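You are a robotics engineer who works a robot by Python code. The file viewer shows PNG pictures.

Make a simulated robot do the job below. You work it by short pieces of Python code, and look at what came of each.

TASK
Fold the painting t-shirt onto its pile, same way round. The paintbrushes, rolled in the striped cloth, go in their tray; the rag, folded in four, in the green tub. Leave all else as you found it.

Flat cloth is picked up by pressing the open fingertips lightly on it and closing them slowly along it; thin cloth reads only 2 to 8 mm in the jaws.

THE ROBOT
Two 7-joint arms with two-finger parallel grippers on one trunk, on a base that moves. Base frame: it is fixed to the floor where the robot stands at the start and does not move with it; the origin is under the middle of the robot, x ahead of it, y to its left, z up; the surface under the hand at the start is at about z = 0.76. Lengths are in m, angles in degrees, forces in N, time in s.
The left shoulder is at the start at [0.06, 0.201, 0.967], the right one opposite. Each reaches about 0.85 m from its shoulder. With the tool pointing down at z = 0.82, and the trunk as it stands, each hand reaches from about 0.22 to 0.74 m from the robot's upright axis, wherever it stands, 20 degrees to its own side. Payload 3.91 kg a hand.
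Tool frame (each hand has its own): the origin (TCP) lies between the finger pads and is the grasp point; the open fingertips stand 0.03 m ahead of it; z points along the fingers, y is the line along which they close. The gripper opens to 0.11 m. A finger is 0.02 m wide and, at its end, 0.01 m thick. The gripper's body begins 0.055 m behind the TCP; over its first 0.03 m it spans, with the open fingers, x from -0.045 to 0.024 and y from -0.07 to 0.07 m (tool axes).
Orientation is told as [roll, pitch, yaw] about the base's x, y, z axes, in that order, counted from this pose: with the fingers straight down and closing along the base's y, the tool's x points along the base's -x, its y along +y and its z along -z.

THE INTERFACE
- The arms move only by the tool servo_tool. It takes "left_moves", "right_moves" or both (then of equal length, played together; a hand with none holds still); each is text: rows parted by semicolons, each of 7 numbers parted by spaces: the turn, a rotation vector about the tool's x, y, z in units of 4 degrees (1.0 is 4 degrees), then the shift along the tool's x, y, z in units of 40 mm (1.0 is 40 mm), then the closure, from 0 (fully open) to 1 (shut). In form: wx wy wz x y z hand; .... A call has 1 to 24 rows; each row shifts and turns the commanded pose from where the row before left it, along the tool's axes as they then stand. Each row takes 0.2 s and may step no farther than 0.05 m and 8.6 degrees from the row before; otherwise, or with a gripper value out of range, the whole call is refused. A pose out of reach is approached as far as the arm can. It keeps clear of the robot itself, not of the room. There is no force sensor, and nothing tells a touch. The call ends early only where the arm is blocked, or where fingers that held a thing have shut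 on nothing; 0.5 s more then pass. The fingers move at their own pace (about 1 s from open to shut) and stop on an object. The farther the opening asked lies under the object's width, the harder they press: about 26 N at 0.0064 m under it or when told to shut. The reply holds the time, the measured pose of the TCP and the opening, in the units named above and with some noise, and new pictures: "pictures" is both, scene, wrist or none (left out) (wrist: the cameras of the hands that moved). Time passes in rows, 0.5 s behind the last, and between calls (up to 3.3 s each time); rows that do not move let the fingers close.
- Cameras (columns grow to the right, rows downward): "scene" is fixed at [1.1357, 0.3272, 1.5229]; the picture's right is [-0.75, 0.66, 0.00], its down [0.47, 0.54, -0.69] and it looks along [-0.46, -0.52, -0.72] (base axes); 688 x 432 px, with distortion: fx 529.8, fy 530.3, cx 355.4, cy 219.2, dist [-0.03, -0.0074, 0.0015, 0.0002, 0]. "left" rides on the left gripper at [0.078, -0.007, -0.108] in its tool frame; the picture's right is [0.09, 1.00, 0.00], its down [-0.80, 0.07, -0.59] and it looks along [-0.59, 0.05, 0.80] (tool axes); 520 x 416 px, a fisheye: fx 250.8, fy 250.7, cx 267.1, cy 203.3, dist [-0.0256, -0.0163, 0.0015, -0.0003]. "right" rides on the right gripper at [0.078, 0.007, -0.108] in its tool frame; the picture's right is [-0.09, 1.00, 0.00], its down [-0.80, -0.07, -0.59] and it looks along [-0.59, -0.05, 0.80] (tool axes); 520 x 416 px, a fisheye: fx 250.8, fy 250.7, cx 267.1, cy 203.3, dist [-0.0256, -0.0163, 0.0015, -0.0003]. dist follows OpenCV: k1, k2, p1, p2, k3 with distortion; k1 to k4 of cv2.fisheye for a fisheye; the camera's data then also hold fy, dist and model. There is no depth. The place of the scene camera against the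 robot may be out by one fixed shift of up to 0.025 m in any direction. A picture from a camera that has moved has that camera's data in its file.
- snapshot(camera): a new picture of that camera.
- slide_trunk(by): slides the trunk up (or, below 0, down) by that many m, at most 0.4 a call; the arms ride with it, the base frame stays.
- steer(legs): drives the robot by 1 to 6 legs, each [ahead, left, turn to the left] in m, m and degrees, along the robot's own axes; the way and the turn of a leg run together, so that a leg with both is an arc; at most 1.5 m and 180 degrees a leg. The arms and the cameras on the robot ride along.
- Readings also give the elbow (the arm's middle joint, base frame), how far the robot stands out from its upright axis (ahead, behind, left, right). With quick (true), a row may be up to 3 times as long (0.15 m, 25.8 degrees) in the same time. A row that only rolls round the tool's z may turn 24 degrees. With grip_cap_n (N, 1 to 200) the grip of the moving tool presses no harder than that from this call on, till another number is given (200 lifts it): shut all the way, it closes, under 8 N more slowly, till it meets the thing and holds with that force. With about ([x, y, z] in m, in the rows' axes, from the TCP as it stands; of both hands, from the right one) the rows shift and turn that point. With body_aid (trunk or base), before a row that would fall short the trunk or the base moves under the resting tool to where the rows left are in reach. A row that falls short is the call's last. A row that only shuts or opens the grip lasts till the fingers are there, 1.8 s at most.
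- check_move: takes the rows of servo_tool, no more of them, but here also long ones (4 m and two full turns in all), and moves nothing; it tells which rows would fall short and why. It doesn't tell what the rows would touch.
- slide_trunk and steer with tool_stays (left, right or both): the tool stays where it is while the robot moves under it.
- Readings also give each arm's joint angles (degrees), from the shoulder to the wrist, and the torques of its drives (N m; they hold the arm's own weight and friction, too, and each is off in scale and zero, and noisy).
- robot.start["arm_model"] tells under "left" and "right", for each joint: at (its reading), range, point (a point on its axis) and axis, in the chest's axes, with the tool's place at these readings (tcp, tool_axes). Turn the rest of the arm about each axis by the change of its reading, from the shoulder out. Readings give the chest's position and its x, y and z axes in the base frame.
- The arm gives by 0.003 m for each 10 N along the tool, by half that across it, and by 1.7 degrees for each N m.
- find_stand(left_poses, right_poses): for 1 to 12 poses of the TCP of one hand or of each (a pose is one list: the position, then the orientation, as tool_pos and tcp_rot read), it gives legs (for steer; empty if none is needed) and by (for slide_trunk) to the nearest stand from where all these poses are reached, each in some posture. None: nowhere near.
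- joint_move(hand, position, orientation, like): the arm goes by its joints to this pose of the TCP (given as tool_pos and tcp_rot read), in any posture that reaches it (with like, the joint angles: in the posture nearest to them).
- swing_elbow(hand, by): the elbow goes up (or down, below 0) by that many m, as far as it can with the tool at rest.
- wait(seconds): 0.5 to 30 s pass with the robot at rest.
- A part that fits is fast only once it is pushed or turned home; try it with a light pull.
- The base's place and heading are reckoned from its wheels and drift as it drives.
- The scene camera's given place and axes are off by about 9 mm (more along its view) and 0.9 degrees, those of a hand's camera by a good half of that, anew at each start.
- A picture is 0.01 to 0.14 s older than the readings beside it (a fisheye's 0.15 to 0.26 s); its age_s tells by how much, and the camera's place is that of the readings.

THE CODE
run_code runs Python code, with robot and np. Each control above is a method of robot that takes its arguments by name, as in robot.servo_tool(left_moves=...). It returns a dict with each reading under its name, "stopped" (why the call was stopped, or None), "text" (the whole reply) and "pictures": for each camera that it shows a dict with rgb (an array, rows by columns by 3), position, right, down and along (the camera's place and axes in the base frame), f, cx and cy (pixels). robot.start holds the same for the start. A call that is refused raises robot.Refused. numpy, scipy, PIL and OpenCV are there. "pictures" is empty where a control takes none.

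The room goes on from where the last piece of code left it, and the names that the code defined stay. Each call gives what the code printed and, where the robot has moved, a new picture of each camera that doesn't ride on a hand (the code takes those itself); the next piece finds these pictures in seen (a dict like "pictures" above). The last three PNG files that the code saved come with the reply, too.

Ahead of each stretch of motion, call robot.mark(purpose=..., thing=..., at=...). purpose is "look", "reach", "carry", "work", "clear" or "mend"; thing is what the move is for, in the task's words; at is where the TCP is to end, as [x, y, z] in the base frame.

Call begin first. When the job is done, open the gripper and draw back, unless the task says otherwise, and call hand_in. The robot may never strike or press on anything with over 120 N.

Request:
begin()

```text
The code runs in /workdir/runs/start0.
clock: 0.0
left_tool_pos: [0.4397, 0.0693, 1.0188]
left_tcp_rot: [0.1, 0.1, 0.0]
left_width: 0.1101
left_joint angles: [-33.1, 24.9, -5.3, 85.8, -15.7, 79.5, 32.3]
left_joint torques: [-3.67, -9.32, 1.18, -7.0, -0.08, 0.04, -0.05]
left_elbow: [0.179, 0.234, 1.282]
right_tool_pos: [0.3476, -0.3236, 0.9923]
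right_tcp_rot: [0.0, 0.0, 0.0]
right_width: 0.1101
right_joint angles: [3.6, -2.3, -3.3, 107.0, -20.9, 73.8, -1.3]
right_joint torques: [-1.99, -3.47, 3.24, -6.99, -0.01, 0.04, 0.09]
right_elbow: [0.047, -0.316, 1.285]
trunk travel left (down, up): [-0.411, 0.179]
robot x, y, heading: [0.0001, 0.0, -0.4]
stands out: [0.49, 0.29, 0.3, 0.39]
chest position: [0.0013, -0.0006, 0.9671]
chest axes: [[1.0, 0.0, -0.0014], [0.0, 1.0, 0.0006], [0.0014, -0.0006, 1.0]]
at 0 s; pictures: scene
```

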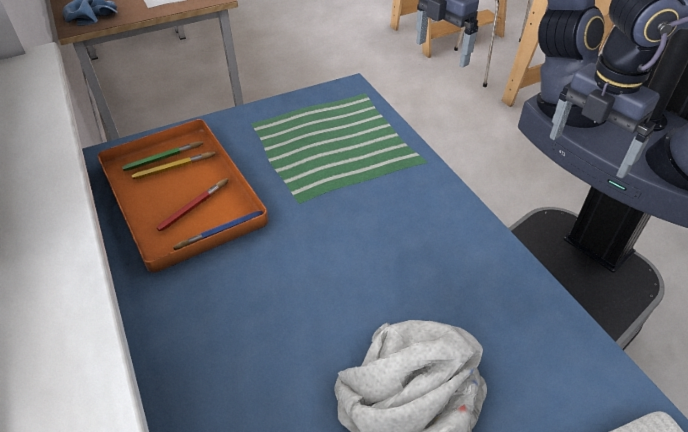

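```python
import numpy as np, cv2, os
from PIL import Image
print(robot.start.keys())
for k,v in robot.start.items():
    if k not in('pictures','text'): print(k,v)
def save(p,name,scale=2):
    im=Image.fromarray(p['rgb']); im=im.resize((im.width*scale,im.height*scale),Image.LANCZOS); im.save(name)
P={}
for c in ['scene','left','right']:
    r=robot.snapshot(camera=c)
    P[c]=r['pictures'][c]
    print({k:v for k,v in P[c].items() if k!='rgb'})
    save(P[c],c+'.png')
```

```text
dict_keys(['stopped', 'text', 'clock', 'left_tool_pos', 'left_tcp_rot', 'left_width', 'left_joint angles', 'left_joint torques', 'left_elbow', 'right_tool_pos', 'right_tcp_rot', 'right_width', 'right_joint angles', 'right_joint torques', 'right_elbow', 'trunk travel left (down, up)', 'robot x, y, heading', 'stands out', 'chest position', 'chest axes', 'pictures', 'arm_model'])
stopped None
clock 0.0
left_tool_pos [0.4397, 0.0693, 1.0188]
left_tcp_rot [0.1, 0.1, 0.0]
left_width 0.1101
left_joint angles [-33.1, 24.9, -5.3, 85.8, -15.7, 79.5, 32.3]
left_joint torques [-3.67, -9.32, 1.18, -7.0, -0.08, 0.04, -0.05]
left_elbow [0.179, 0.234, 1.282]
right_tool_pos [0.3476, -0.3236, 0.9923]
right_tcp_rot [0.0, 0.0, 0.0]
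right_width 0.1101
right_joint angles [3.6, -2.3, -3.3, 107.0, -20.9, 73.8, -1.3]
right_joint torques [-1.99, -3.47, 3.24, -6.99, -0.01, 0.04, 0.09]
right_elbow [0.047, -0.316, 1.285]
trunk travel left (down, up) [-0.411, 0.179]
robot x, y, heading [0.0001, 0.0, -0.4]
stands out [0.49, 0.29, 0.3, 0.39]
chest position [0.0013, -0.0006, 0.9671]
chest axes [[1.0, 0.0, -0.0014], [0.0, 1.0, 0.0006], [0.0014, -0.0006, 1.0]]
arm_model {'left': {'at': [-33.05, 24.92, -5.31, 85.85, -15.68, 79.5, 32.27], 'range': [[-129.0, 129.0], [-84.0, 118.0], [-147.0, 147.0], [2.0, 152.0], [-164.0, 164.0], [-115.0, 115.0], [-172.0, 172.0]], 'point': [[0.0589, 0.1467, -0.151], [0.0587, 0.202, 0.0002], [0.0944, 0.2117, 0.0946], [0.1776, 0.2343, 0.3149], [0.2606, 0.1818, 0.2967], [0.4369, 0.0703, 0.258], [0.4369, 0.0704, 0.188]], 'axis': [[-0.0013, 0.3434, 0.9392], [0.5458, 0.7872, -0.2871], [-0.3519, -0.0956, -0.9312], [0.4731, 0.8402, -0.2651], [-0.831, 0.5255, 0.1823], [0.5346, 0.8451, 0.0007], [-0.0003, -0.0006, 1.0]], 'slides': [False, False, False, False, False, False, False], 'tcp': [0.437, 0.0705, 0.053], 'tool_axes': [[-1.0, 0.0008, -0.0003], [0.0008, 1.0, 0.0006], [0.0003, 0.0006, -1.0]]}, 'right': {'at': [3.6, -2.29, -3.28, 106.98, -20.87, 73.84, -1.28], 'range': [[-129.0, 129.0], [-84.0, 118.0], [-147.0, 147.0], [2.0, 152.0], [-164.0, 164.0], [-115.0, 115.0], [-172.0, 172.0]], 'point': [[0.0589, -0.1458, -0.1508], [0.0587, -0.2009, 0.0004], [0.0545, -0.2353, 0.0957], [0.0448, -0.3157, 0.318], [0.1407, -0.3178, 0.2904], [0.3446, -0.3224, 0.2317], [0.3447, -0.3224, 0.1617]], 'axis': [[0.0013, 0.3424, -0.9396], [0.0623, 0.9377, 0.3418], [-0.0411, -0.3397, 0.9396], [0.1193, 0.932, 0.3422], [0.9608, -0.0214, -0.2765], [0.0222, 0.9998, -0.0002], [0.0019, -0.0003, -1.0]], 'slides': [False, False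, False, False, False, False, False], 'tcp': [0.345, -0.3224, 0.0267], 'tool_axes': [[-1.0, -0.0002, -0.0019], [-0.0002, 1.0, -0.0003], [0.0019, -0.0003, -1.0]]}}
{'position': array([1.1357, 0.3272, 1.5229]), 'right': array([-0.754 ,  0.6569,  0.    ]), 'down': array([ 0.4727,  0.5426, -0.6944]), 'along': array([-0.4561, -0.5235, -0.7196]), 'f': 529.8, 'cx': 355.4, 'cy': 219.2, 'fy': 530.3, 'dist': array([-0.03  , -0.0074,  0.0015,  0.0002,  0.    ]), 'model': 'radial', 'age_s': 0.106}
{'position': array([0.3628, 0.0622, 1.1269]), 'right': array([-0.0865,  0.9963,  0.0024]), 'down': array([0.8024, 0.0683, 0.5929]), 'along': array([ 0.5905,  0.0532, -0.8054]), 'f': 250.8, 'cx': 267.1, 'cy': 203.3, 'fy': 250.7, 'dist': array([-0.0256, -0.0163,  0.0015, -0.0003]), 'model': 'fisheye', 'age_s': 0.177}
{'position': array([ 0.2699, -0.3169,  1.1007]), 'right': array([0.0884, 0.996 , 0.0014]), 'down': array([ 0.8013, -0.072 ,  0.5939]), 'along': array([ 0.5917, -0.0514, -0.8045]), 'f': 250.8, 'cx': 267.1, 'cy': 203.3, 'fy': 250.7, 'dist': array([-0.0256, -0.0163,  0.0015, -0.0003]), 'model': 'fisheye', 'age_s': 0.207}
at 0 s; pictures: scene.png, left.png, right.png
```

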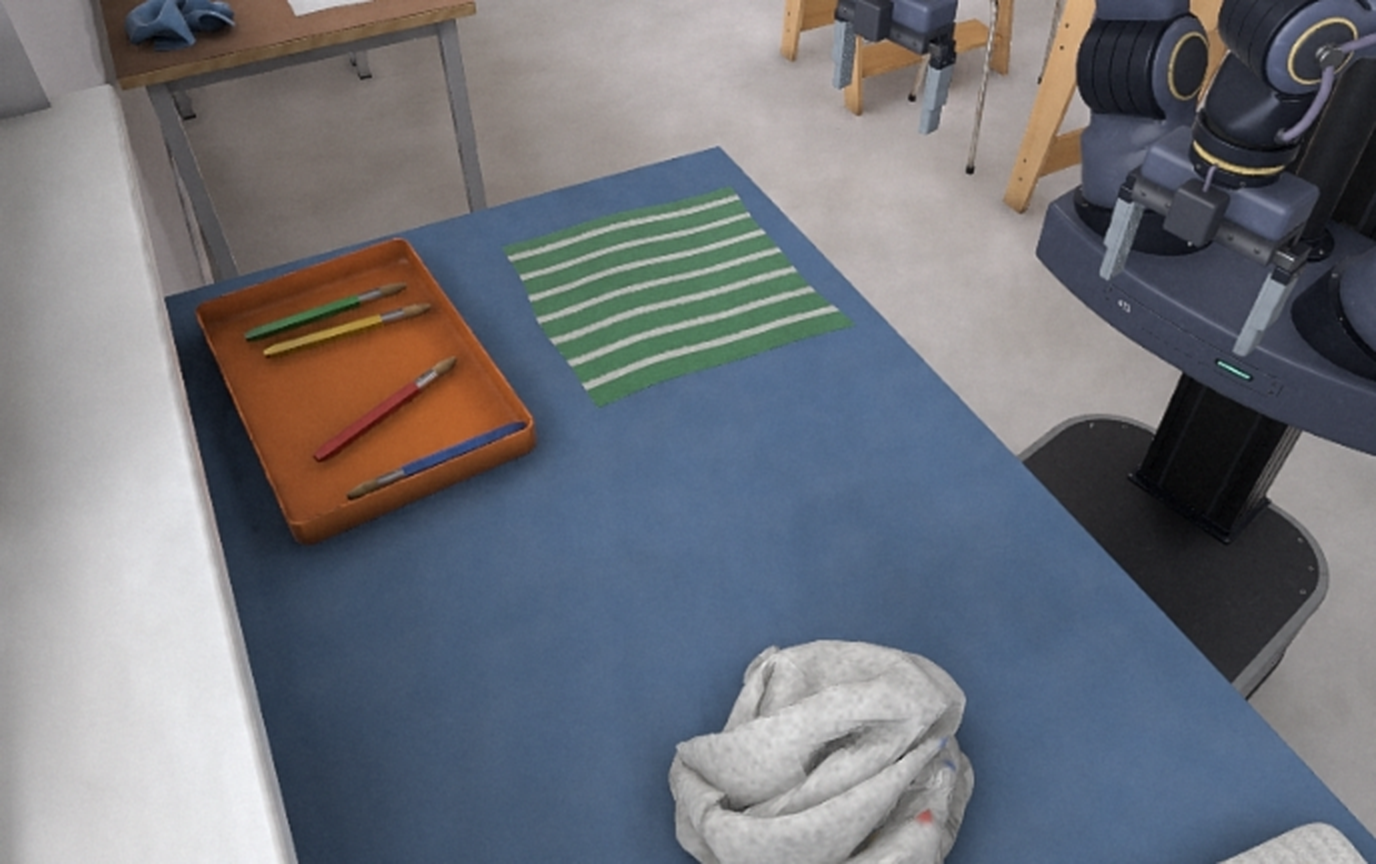

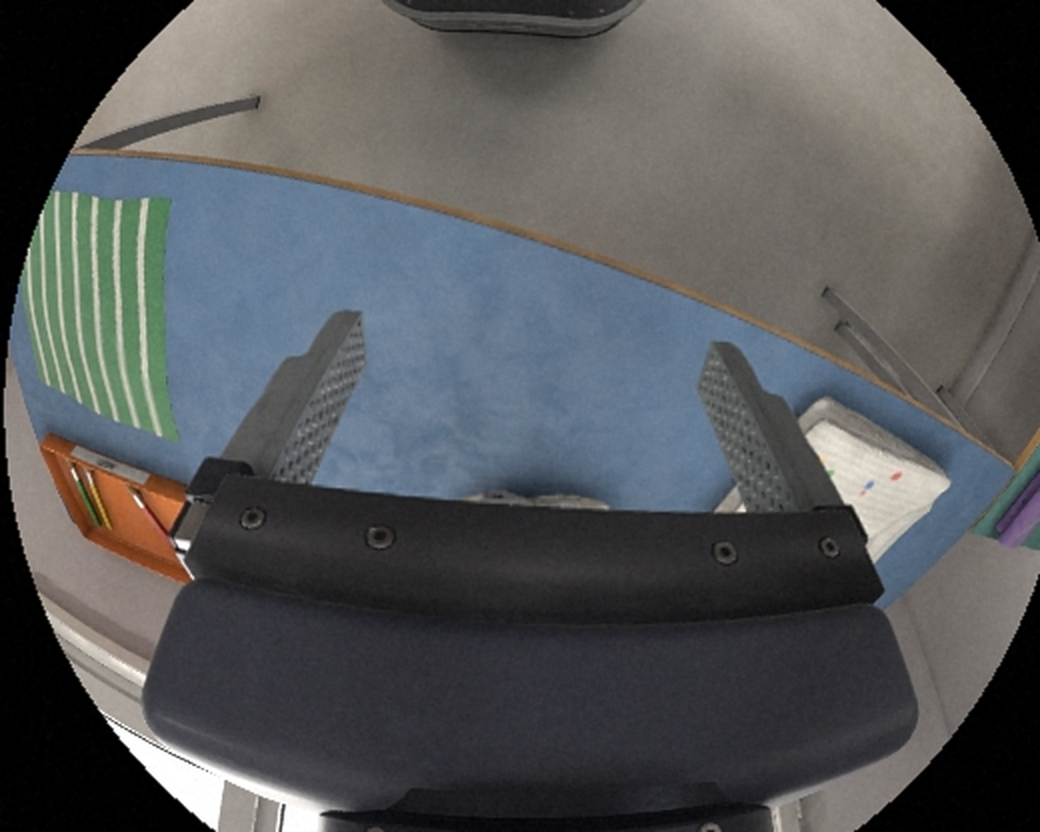

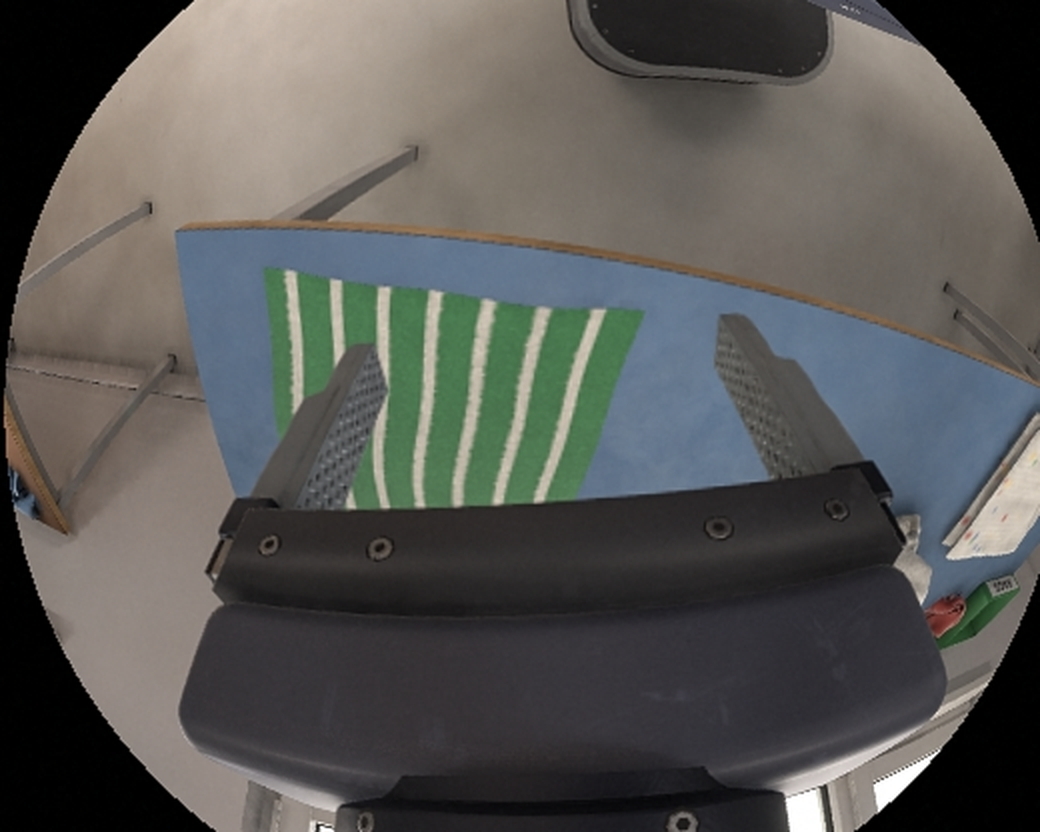

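```python
from scipy.spatial.transform import Rotation as Rot
def proj(p,X):
    X=np.asarray(X,float); sh=X.shape[:-1]; X=X.reshape(-1,3)-p['position']
    x=X@p['right']; y=X@p['down']; z=X@p['along']; d=p['dist']
    if p['model']=='fisheye':
        r=np.hypot(x,y); th=np.arctan2(r,z); t2=th*th
        td=th*(1+d[0]*t2+d[1]*t2**2+d[2]*t2**3+d[3]*t2**4)
        s=td/np.maximum(r,1e-9); u=x*s; v=y*s
        bad=th>1.35
    else:
        bad=z<=0.01; z=np.maximum(z,0.01)
        a=x/z;b=y/z;r2=a*a+b*b; k=1+d[0]*r2+d[1]*r2**2+d[4]*r2**3
        u=a*k+2*d[2]*a*b+d[3]*(r2+2*a*a); v=b*k+d[2]*(r2+2*b*b)+2*d[3]*a*b
        bad|=r2>1.2
    o=np.stack([u*p['f']+p['cx'],v*p['fy']+p['cy']],-1); o[bad]=-1000
    return o.reshape(sh+(2,))
def ray(p,u,v):
    K=np.array([[p['f'],0,p['cx']],[0,p['fy'],p['cy']],[0,0,1]])
    if p['model']=='fisheye':
        a=(u-p['cx'])/p['f']; b=(v-p['cy'])/p['fy']; td=np.hypot(a,b); d=p['dist']; th=td
        for i in range(30):
            t2=th*th; th=td/(1+d[0]*t2+d[1]*t2**2+d[2]*t2**3+d[3]*t2**4)
        s=np.sin(th)/max(td,1e-9); c=np.array([a*s,b*s,np.cos(th)])
    else:
        q=cv2.undistortPoints(np.array([[[u,v]]],float),K,p['dist'])[0,0]; c=np.array([q[0],q[1],1.])
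    w=c[0]*p['right']+c[1]*p['down']+c[2]*p['along']
    return w/np.linalg.norm(w)
def hit(p,u,v,z=0.76):
    w=ray(p,u,v); t=(z-p['position'][2])/w[2]; return p['position']+t*w
def tri(obs):
    A=np.zeros((3,3));b=np.zeros(3)
    for p,u,v in obs:
        w=ray(p,u,v); M=np.eye(3)-np.outer(w,w); A+=M; b+=M@p['position']
    X=np.linalg.solve(A,b)
    res=[np.linalg.norm(np.cross(ray(p,u,v),X-p['position'])) for p,u,v in obs]
    return X,np.round(res,4)
def ortho(p,xr=(0.2,1.2),yr=(-0.8,1.0),z=0.76,res=0.0015,grid=0.1,name=None):
    xs=np.arange(xr[1],xr[0],-res); ys=np.arange(yr[1],yr[0],-res)
    X,Y=np.meshgrid(xs,ys,indexing='ij'); uv=proj(p,np.stack([X,Y,np.full_like(X,z)],-1)).astype(np.float32)
    im=cv2.remap(p['rgb'],uv[...,0],uv[...,1],cv2.INTER_CUBIC)
    if grid:
        ov=im.copy()
        for x in np.arange(np.ceil(xr[0]/grid)*grid,xr[1]+1e-6,grid):
            r=int(round((xr[1]-x)/res)); cv2.line(ov,(0,r),(im.shape[1],r),(255,255,0),1)
        for y in np.arange(np.ceil(yr[0]/grid)*grid,yr[1]+1e-6,grid):
            c=int(round((yr[1]-y)/res)); cv2.line(ov,(c,0),(c,im.shape[0]),(255,255,0),1)
        im=cv2.addWeighted(ov,0.3,im,0.7,0)
        for x in np.arange(np.ceil(xr[0]/grid)*grid,xr[1]+1e-6,grid):
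            r=int(round((xr[1]-x)/res)); cv2.putText(im,'%.2f'%x,(2,r-2),0,0.4,(255,255,0),1)
        for y in np.arange(np.ceil(yr[0]/grid)*grid,yr[1]+1e-6,grid):
            c=int(round((yr[1]-y)/res)); cv2.putText(im,'%.2f'%y,(c+2,12),0,0.4,(255,255,0),1)
    if name: Image.fromarray(im).save(name)
    return im
P0=dict(P)
for c in P: ortho(P[c],xr=(0.1,1.3),yr=(-0.9,1.2),name='o_'+c+'.png')
```

```text
at 0 s; pictures: o_scene.png, o_left.png, o_right.png
```

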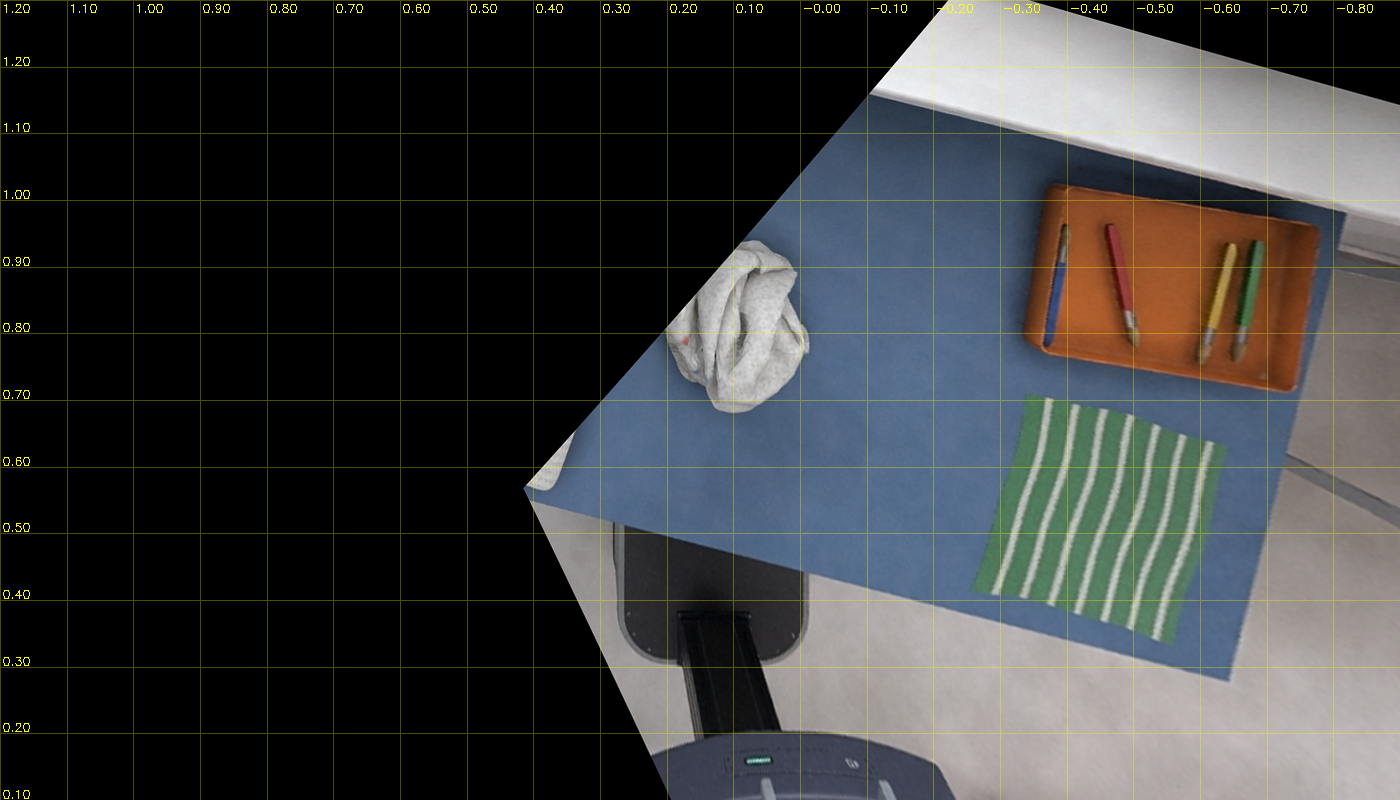

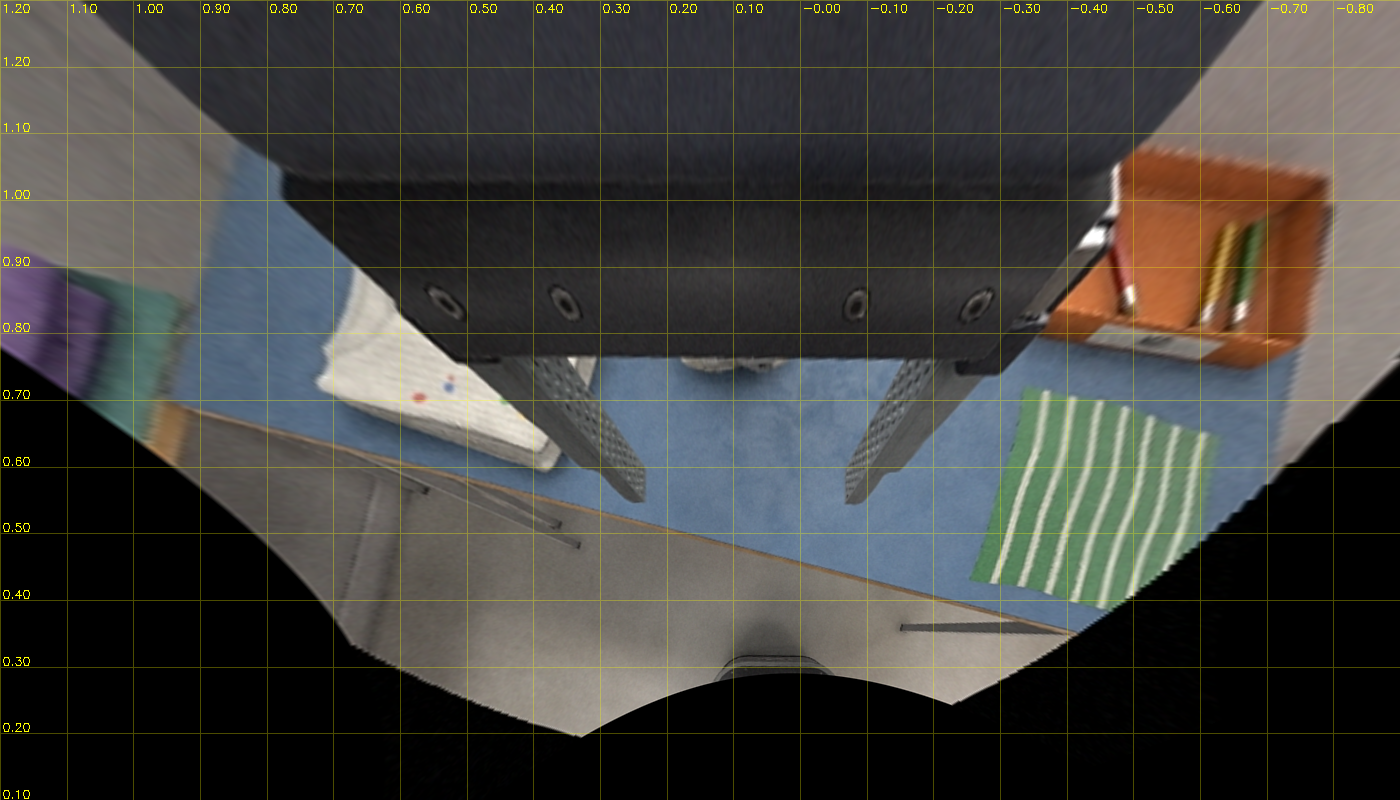

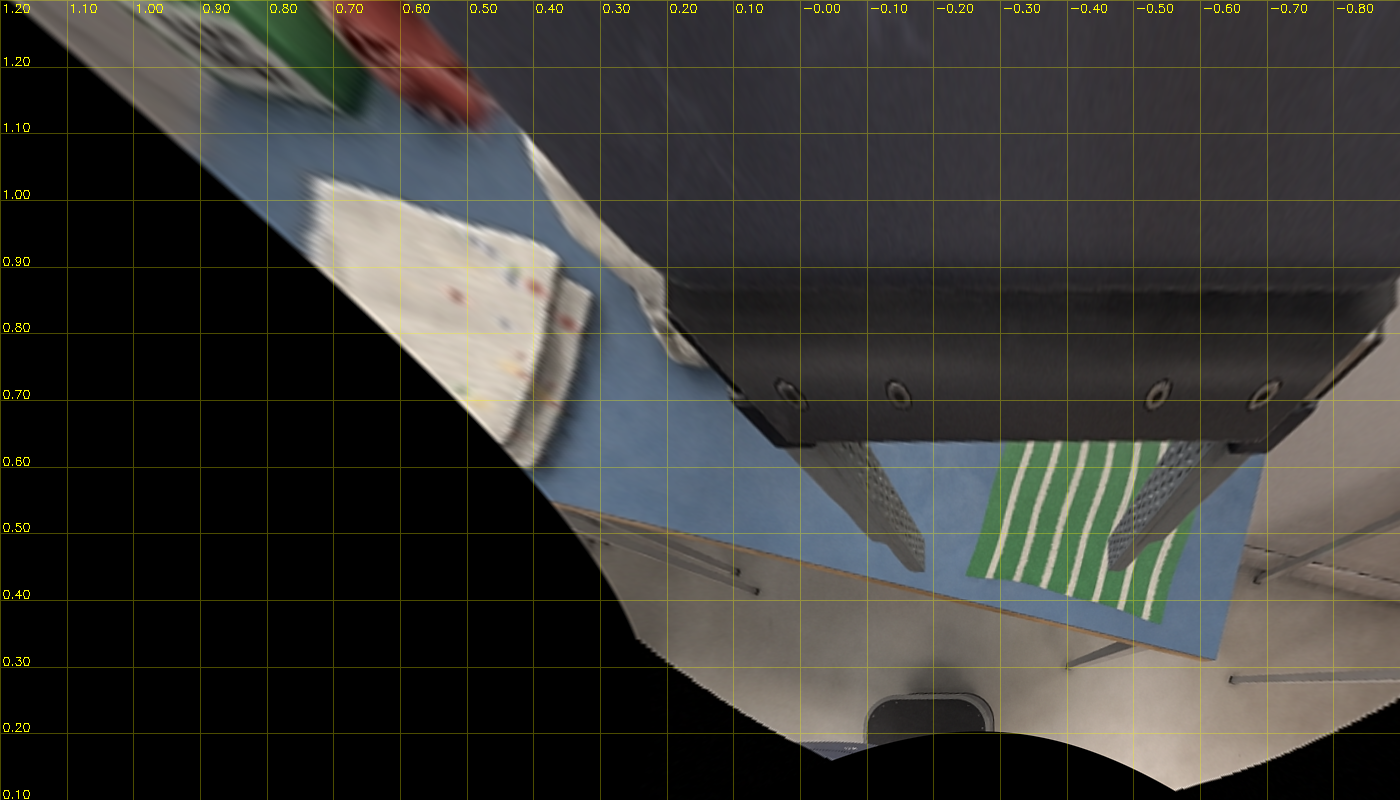

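```python
def crop(p,u0,v0,u1,v1,name,scale=6,rot=False,tick=10):
    im=p['rgb'][v0:v1,u0:u1]; im=cv2.resize(im,None,fx=scale,fy=scale,interpolation=cv2.INTER_CUBIC).copy()
    if rot: im=np.ascontiguousarray(im[::-1,::-1])
    elif tick:
        for u in range(int(np.ceil(u0/tick))*tick,u1,tick):
            c=int((u-u0+0.5)*scale); cv2.line(im,(c,0),(c,8),(255,255,0),1); cv2.putText(im,str(u),(c+2,20),0,0.4,(255,255,0),1)
        for v in range(int(np.ceil(v0/tick))*tick,v1,tick):
            c=int((v-v0+0.5)*scale); cv2.line(im,(0,c),(8,c),(255,255,0),1); cv2.putText(im,str(v),(10,c+4),0,0.4,(255,255,0),1)
    Image.fromarray(im).save(name)
print(tri([(P0['left'],85.8,98.8),(P0['right'],321.3,154.8)]))
print(tri([(P0['left'],85.8,98.8),(P0['right'],321.3,154.8),(P0['scene'],426.3,161.3)]))
print(tri([(P0['left'],89.8,220.8),(P0['scene'],299.8,202.8)]))
print(tri([(P0['right'],88,115.5),(P0['scene'],359.8,73.3)]))
crop(P0['right'],420,180,520,350,'a.png',6,rot=True)
crop(P0['left'],340,170,520,320,'b.png',6,rot=True)
crop(P0['left'],0,190,120,310,'c.png',8,rot=True)
```

```text
(array([ 0.43214728, -0.2491183 ,  0.76449635]), array([0.0021, 0.0021]))
(array([ 0.429151  , -0.24812948,  0.77111551]), array([0.0045, 0.0033, 0.0034]))
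(array([ 0.71345375, -0.328474  ,  0.76808483]), array([0.0023, 0.0023]))
(array([ 0.30942073, -0.60104306,  0.78599414]), array([0.0026, 0.0026]))
at 0 s; pictures: a.png, b.png, c.png
```

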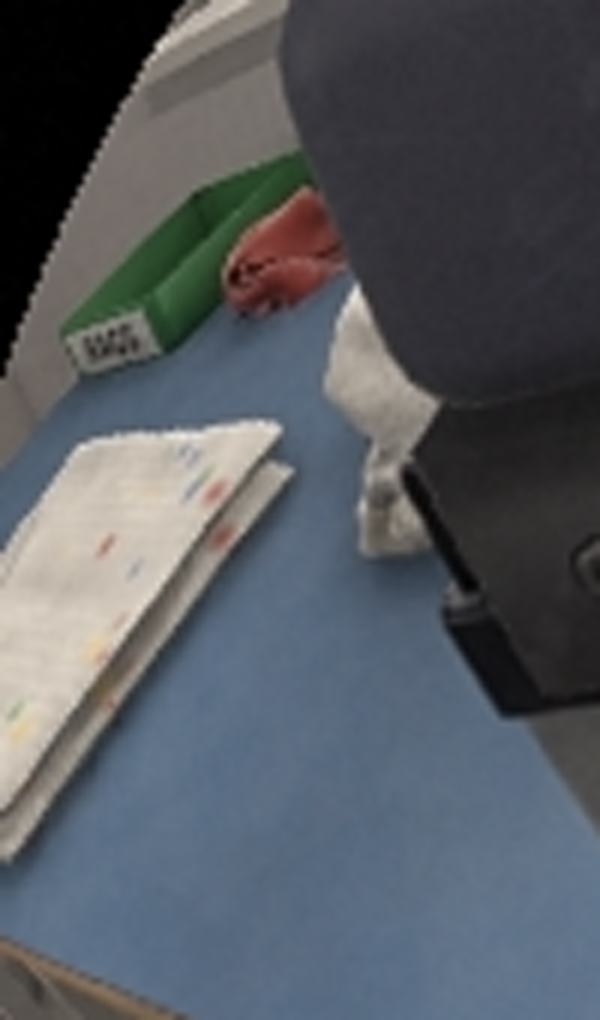

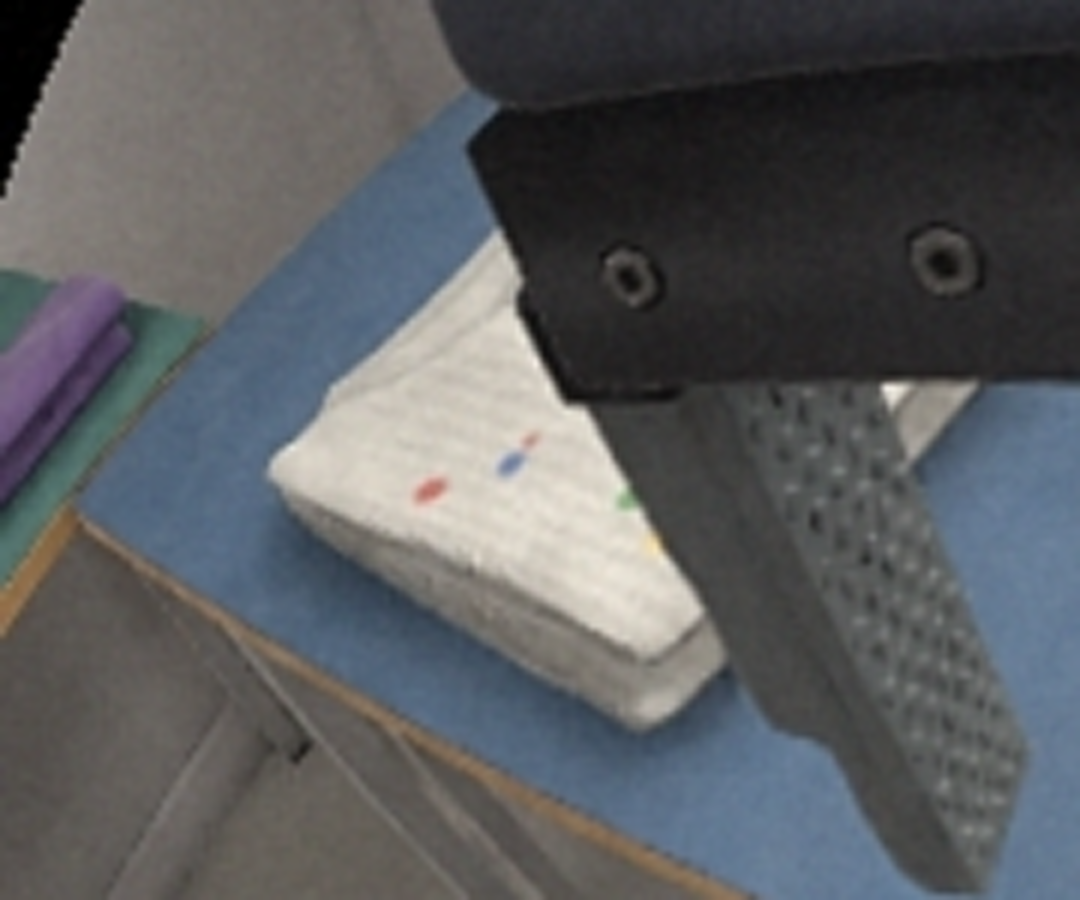

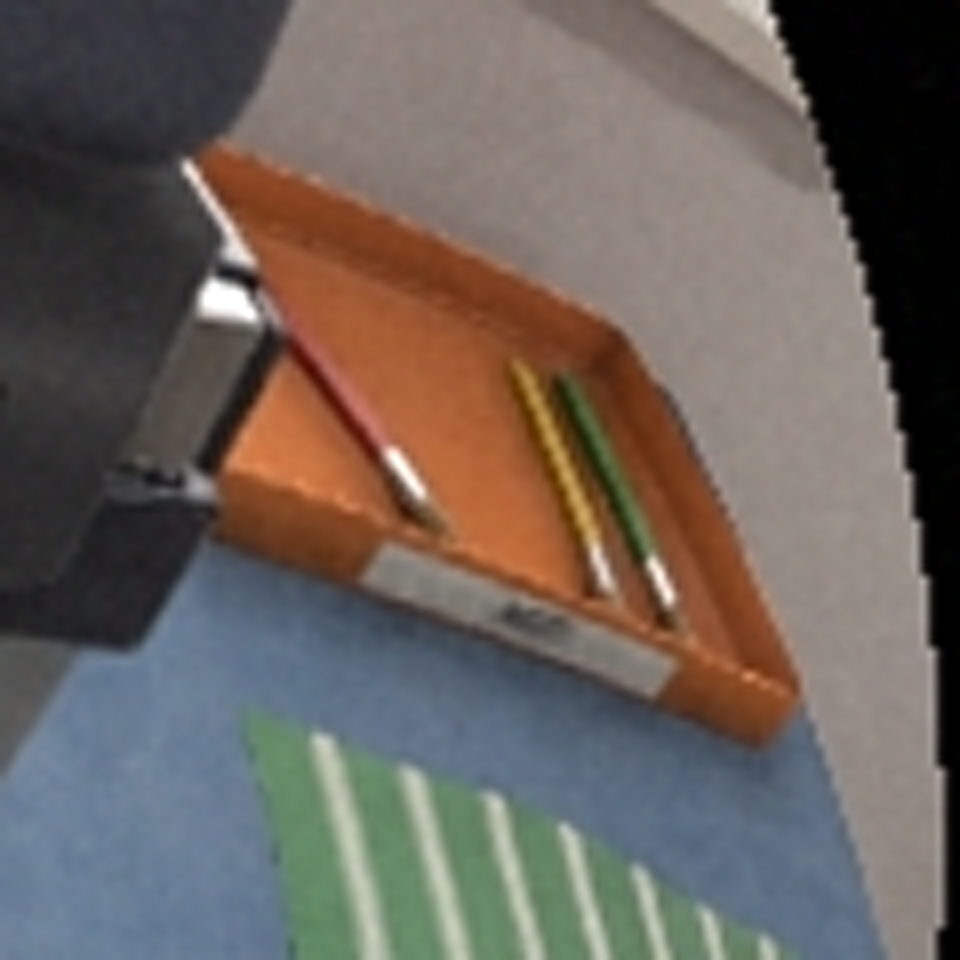

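```python
print('logo',tri([(P0['right'],467,3),(P0['scene'],562,153)]))
# table frame
TY=np.radians(-14.2); EU=np.array([np.cos(TY),np.sin(TY),0]); EV=np.array([-np.sin(TY),np.cos(TY),0]); EZ=np.array([0,0,1.])
RT=np.stack([EU,EV,EZ],1)
def B(u,v=None,z=None):
    q=np.array(u,float) if v is None else np.array([u,v,z],float)
    return q@RT.T
def T(X): return np.asarray(X,float)@RT
R0=np.diag([-1.,1,-1])
def Rrpy(r,p,y): return Rot.from_euler('xyz',[r,p,y],degrees=True).as_matrix()@R0
def rpy(R): return Rot.from_matrix(R@R0.T).as_euler('xyz',degrees=True)
def RTt(r,p,y): return RT@Rrpy(r,p,y)      # orientation given in the table frame
def orthoT(p,ur=(0.35,1.25),vr=(-0.6,1.15),z=0.765,res=0.00125,grid=0.1,name=None,alpha=0.25):
    us=ur[1]-res*np.arange(int((ur[1]-ur[0])/res)); vs=vr[1]-res*np.arange(int((vr[1]-vr[0])/res))
    U,V=np.meshgrid(us,vs,indexing='ij'); uv=proj(p,B(np.stack([U,V,np.full_like(U,z)],-1))).astype(np.float32)
    im=cv2.remap(p['rgb'],uv[...,0],uv[...,1],cv2.INTER_CUBIC)
    if grid:
        ov=im.copy(); gu=np.arange(np.ceil(ur[0]/grid-1e-6)*grid,ur[1]+1e-6,grid); gv=np.arange(np.ceil(vr[0]/grid-1e-6)*grid,vr[1]+1e-6,grid)
        for x in gu:
            r=int(round((ur[1]-x)/res)); cv2.line(ov,(0,r),(im.shape[1],r),(255,255,0),1)
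        for y in gv:
            c=int(round((vr[1]-y)/res)); cv2.line(ov,(c,0),(c,im.shape[0]),(255,255,0),1)
        im=cv2.addWeighted(ov,alpha,im,1-alpha,0)
        for x in gu:
            r=int(round((ur[1]-x)/res)); cv2.putText(im,'%.2f'%x,(2,r-2),0,0.4,(255,255,0),1)
        for y in gv:
            c=int(round((vr[1]-y)/res)); cv2.putText(im,'%.2f'%y,(c+2,12),0,0.4,(255,255,0),1)
    if name: Image.fromarray(im).save(name)
    return im
for (u,v) in [(520,128),(530,150),(600,192),(688,226),(522,100)]:
    print([np.round(hit(P0['scene'],u,v,z),3) for z in (0.7,0.75,0.8,0.85)])
# sill edge in the scene picture (line), and in left picture
for z in (0.9,1.0,1.05,1.1,1.15):
    print(z,[np.round(T(hit(P0['scene'],u,v,z)),3) for u,v in [(57,43),(100,240),(147,430)]])
orthoT(P0['scene'],name='a.png'); orthoT(P0['left'],name='b.png')
im=P0['left']['rgb'][::-1,::-1]; Image.fromarray(im).resize((1040,832),Image.LANCZOS).save('c.png')
```

```text
logo (array([ 0.18042745, -0.04858186,  0.81003215]), array([0.0273, 0.0273]))
[array([ 0.075, -0.239,  0.7  ]), array([ 0.139, -0.204,  0.75 ]), array([ 0.204, -0.17 ,  0.8  ]), array([ 0.268, -0.136,  0.85 ])]
[array([ 0.131, -0.167,  0.7  ]), array([ 0.192, -0.137,  0.75 ]), array([ 0.253, -0.107,  0.8  ]), array([ 0.314, -0.077,  0.85 ])]
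[array([0.135, 0.031, 0.7  ]), array([0.196, 0.049, 0.75 ]), array([0.257, 0.067, 0.8  ]), array([0.317, 0.085, 0.85 ])]
[array([0.085, 0.215, 0.7  ]), array([0.149, 0.222, 0.75 ]), array([0.213, 0.229, 0.8  ]), array([0.277, 0.236, 0.85 ])]
[array([-0.037, -0.314,  0.7  ]), array([ 0.035, -0.275,  0.75 ]), array([ 0.106, -0.236,  0.8  ]), array([ 0.177, -0.197,  0.85 ])]
0.9 [array([ 1.132, -0.812,  0.9  ]), array([ 1.131, -0.083,  0.9  ]), array([1.127, 0.258, 0.9  ])]
1.0 [array([ 1.115, -0.586,  1.   ]), array([1.113, 0.026, 1.   ]), array([1.11 , 0.312, 1.   ])]
1.05 [array([ 1.106, -0.473,  1.05 ]), array([1.105, 0.08 , 1.05 ]), array([1.102, 0.339, 1.05 ])]
1.1 [array([ 1.097, -0.36 ,  1.1  ]), array([1.096, 0.135, 1.1  ]), array([1.093, 0.366, 1.1  ])]
1.15 [array([ 1.088, -0.247,  1.15 ]), array([1.087, 0.189, 1.15 ]), array([1.085, 0.393, 1.15 ])]
at 0 s; pictures: a.png, b.png, c.png
```

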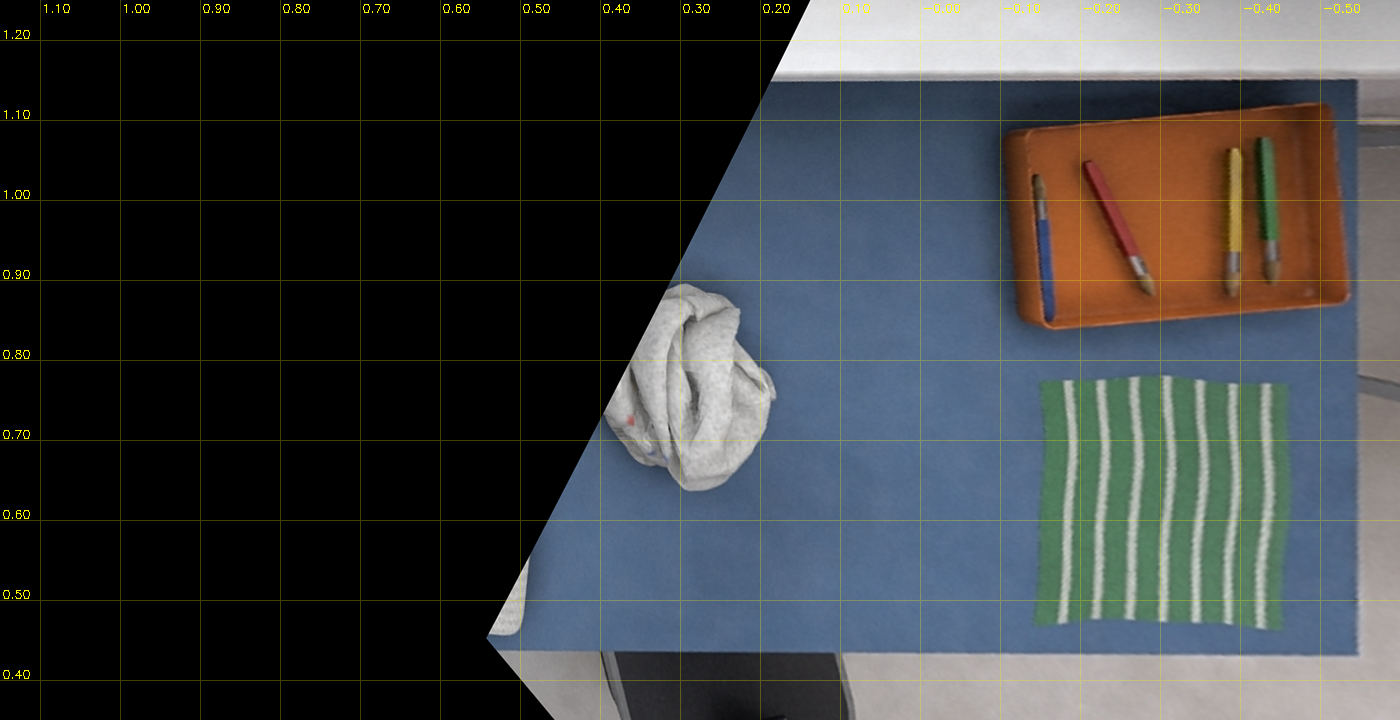

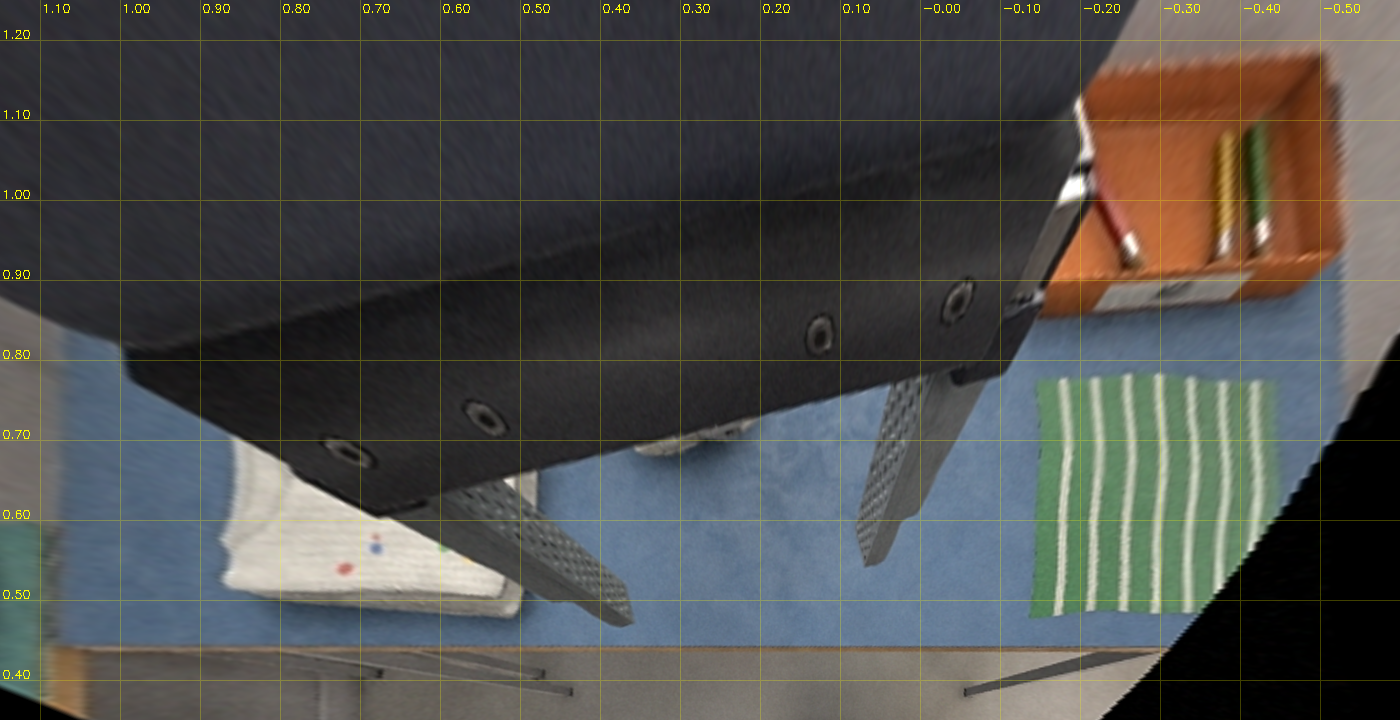

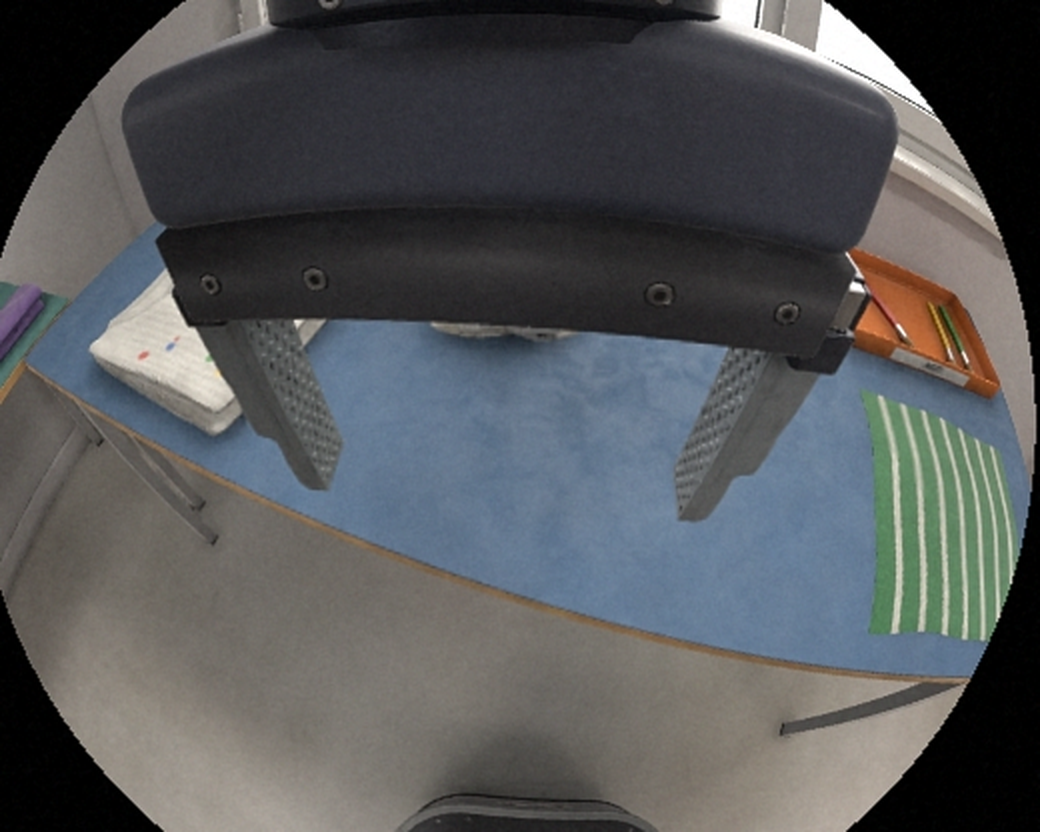

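```python
S={}   # last readings
def upd(r):
    for k,v in r.items():
        if k not in('pictures','text'): S[k]=v
    return r
upd(robot.start)
def show():
    for h in('left','right'):
        p=np.array(S[h+'_tool_pos']); R=Rrpy(*S[h+'_tcp_rot'])
        print(h,'T',np.round(T(p),4),'rpyT',np.round(rpy(RT.T@R),1),'w',S[h+'_width'],'q',S[h+'_joint angles'],'elbT',np.round(T(S[h+'_elbow']),2))
    x,y,hd=S['robot x, y, heading']; print('base T',np.round(T([x,y,0])[:2],3),'head',round(hd+14.2,1),'chest z',S['chest position'][2],'clock',S['clock'],'stopped',S['stopped'])
def base_now():
    c=np.array(S['chest axes']); hd=np.degrees(np.arctan2(c[0][1],c[0][0])); x,y,_=S['robot x, y, heading']; return x,y,hd
def leg_to(u,v,headT=0):
    x,y,hd=base_now(); d=B(u,v,0)[:2]-[x,y]; th=np.radians(headT-14.2-hd); a=np.radians(hd)+th/2
    k=1/np.sinc(th/2/np.pi)
    return [float(k*(np.cos(a)*d[0]+np.sin(a)*d[1])),float(k*(-np.sin(a)*d[0]+np.cos(a)*d[1])),float(np.degrees(th))]
robot.mark(purpose='reach',thing='painting t-shirt',at=[float(a) for a in B(0.61,0.29,1.14)])
upd(robot.slide_trunk(by=0.12))
leg=leg_to(0.17,0.22); print(leg)
r=upd(robot.steer(legs=[leg])); print(r['text']); show()
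def snap(c):
    p=robot.snapshot(camera=c)['pictures'][c]; P[c]=p; HIST.append((c,p)); return p
HIST=[]
def saveh(p,name,scale=2):
    im=np.ascontiguousarray(p['rgb'][::-1,::-1]); Image.fromarray(im).resize((im.shape[1]*scale,im.shape[0]*scale),Image.LANCZOS).save(name)
saveh(snap('left'),'left.png'); saveh(snap('right'),'right.png')
```

```text
[0.1962915032294378, 0.19779424023507713, -14.2]
clock: 4.5
left_tool_pos: [0.6625, 0.1294, 1.139]
left_tcp_rot: [0.1, 0.2, -14.2]
left_width: 0.1101
left_joint angles: [-32.9, 25.0, -5.1, 85.7, -15.7, 79.6, 32.3]
left_joint torques: [-3.57, -9.78, 1.18, -6.66, -0.11, -0.06, -0.11]
left_elbow: [0.451, 0.353, 1.402]
right_tool_pos: [0.477, -0.2288, 1.1124]
right_tcp_rot: [0.1, 0.1, -14.2]
right_width: 0.1101
right_joint angles: [2.7, -2.2, -4.1, 106.9, -20.9, 73.9, -1.3]
right_joint torques: [-1.98, -3.5, 3.29, -6.77, -0.05, 0.0, 0.06]
right_elbow: [0.187, -0.1481, 1.405]
trunk travel left (down, up): [-0.531, 0.059]
robot x, y, heading: [0.2189, 0.1711, -14.3]
stands out: [0.49, 0.29, 0.3, 0.39]
chest position: [0.2203, 0.1694, 1.087]
chest axes: [[0.9695, -0.2452, -0.0012], [0.2452, 0.9695, 0.0006], [0.0011, -0.0009, 1.0]]
left T [0.6105 0.288  1.139 ] rpyT [ 0.1  0.2 -0. ] w 0.1101 q [-32.9, 25.0, -5.1, 85.7, -15.7, 79.6, 32.3] elbT [0.35 0.45 1.4 ]
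right T [ 0.5186 -0.1048  1.1124] rpyT [ 0.1  0.1 -0. ] w 0.1101 q [2.7, -2.2, -4.1, 106.9, -20.9, 73.9, -1.3] elbT [ 0.22 -0.1   1.4 ]
base T [0.17 0.22] head -0.1 chest z 1.087 clock 4.5 stopped None
at 5 s; pictures: scene, left.png, right.png
```

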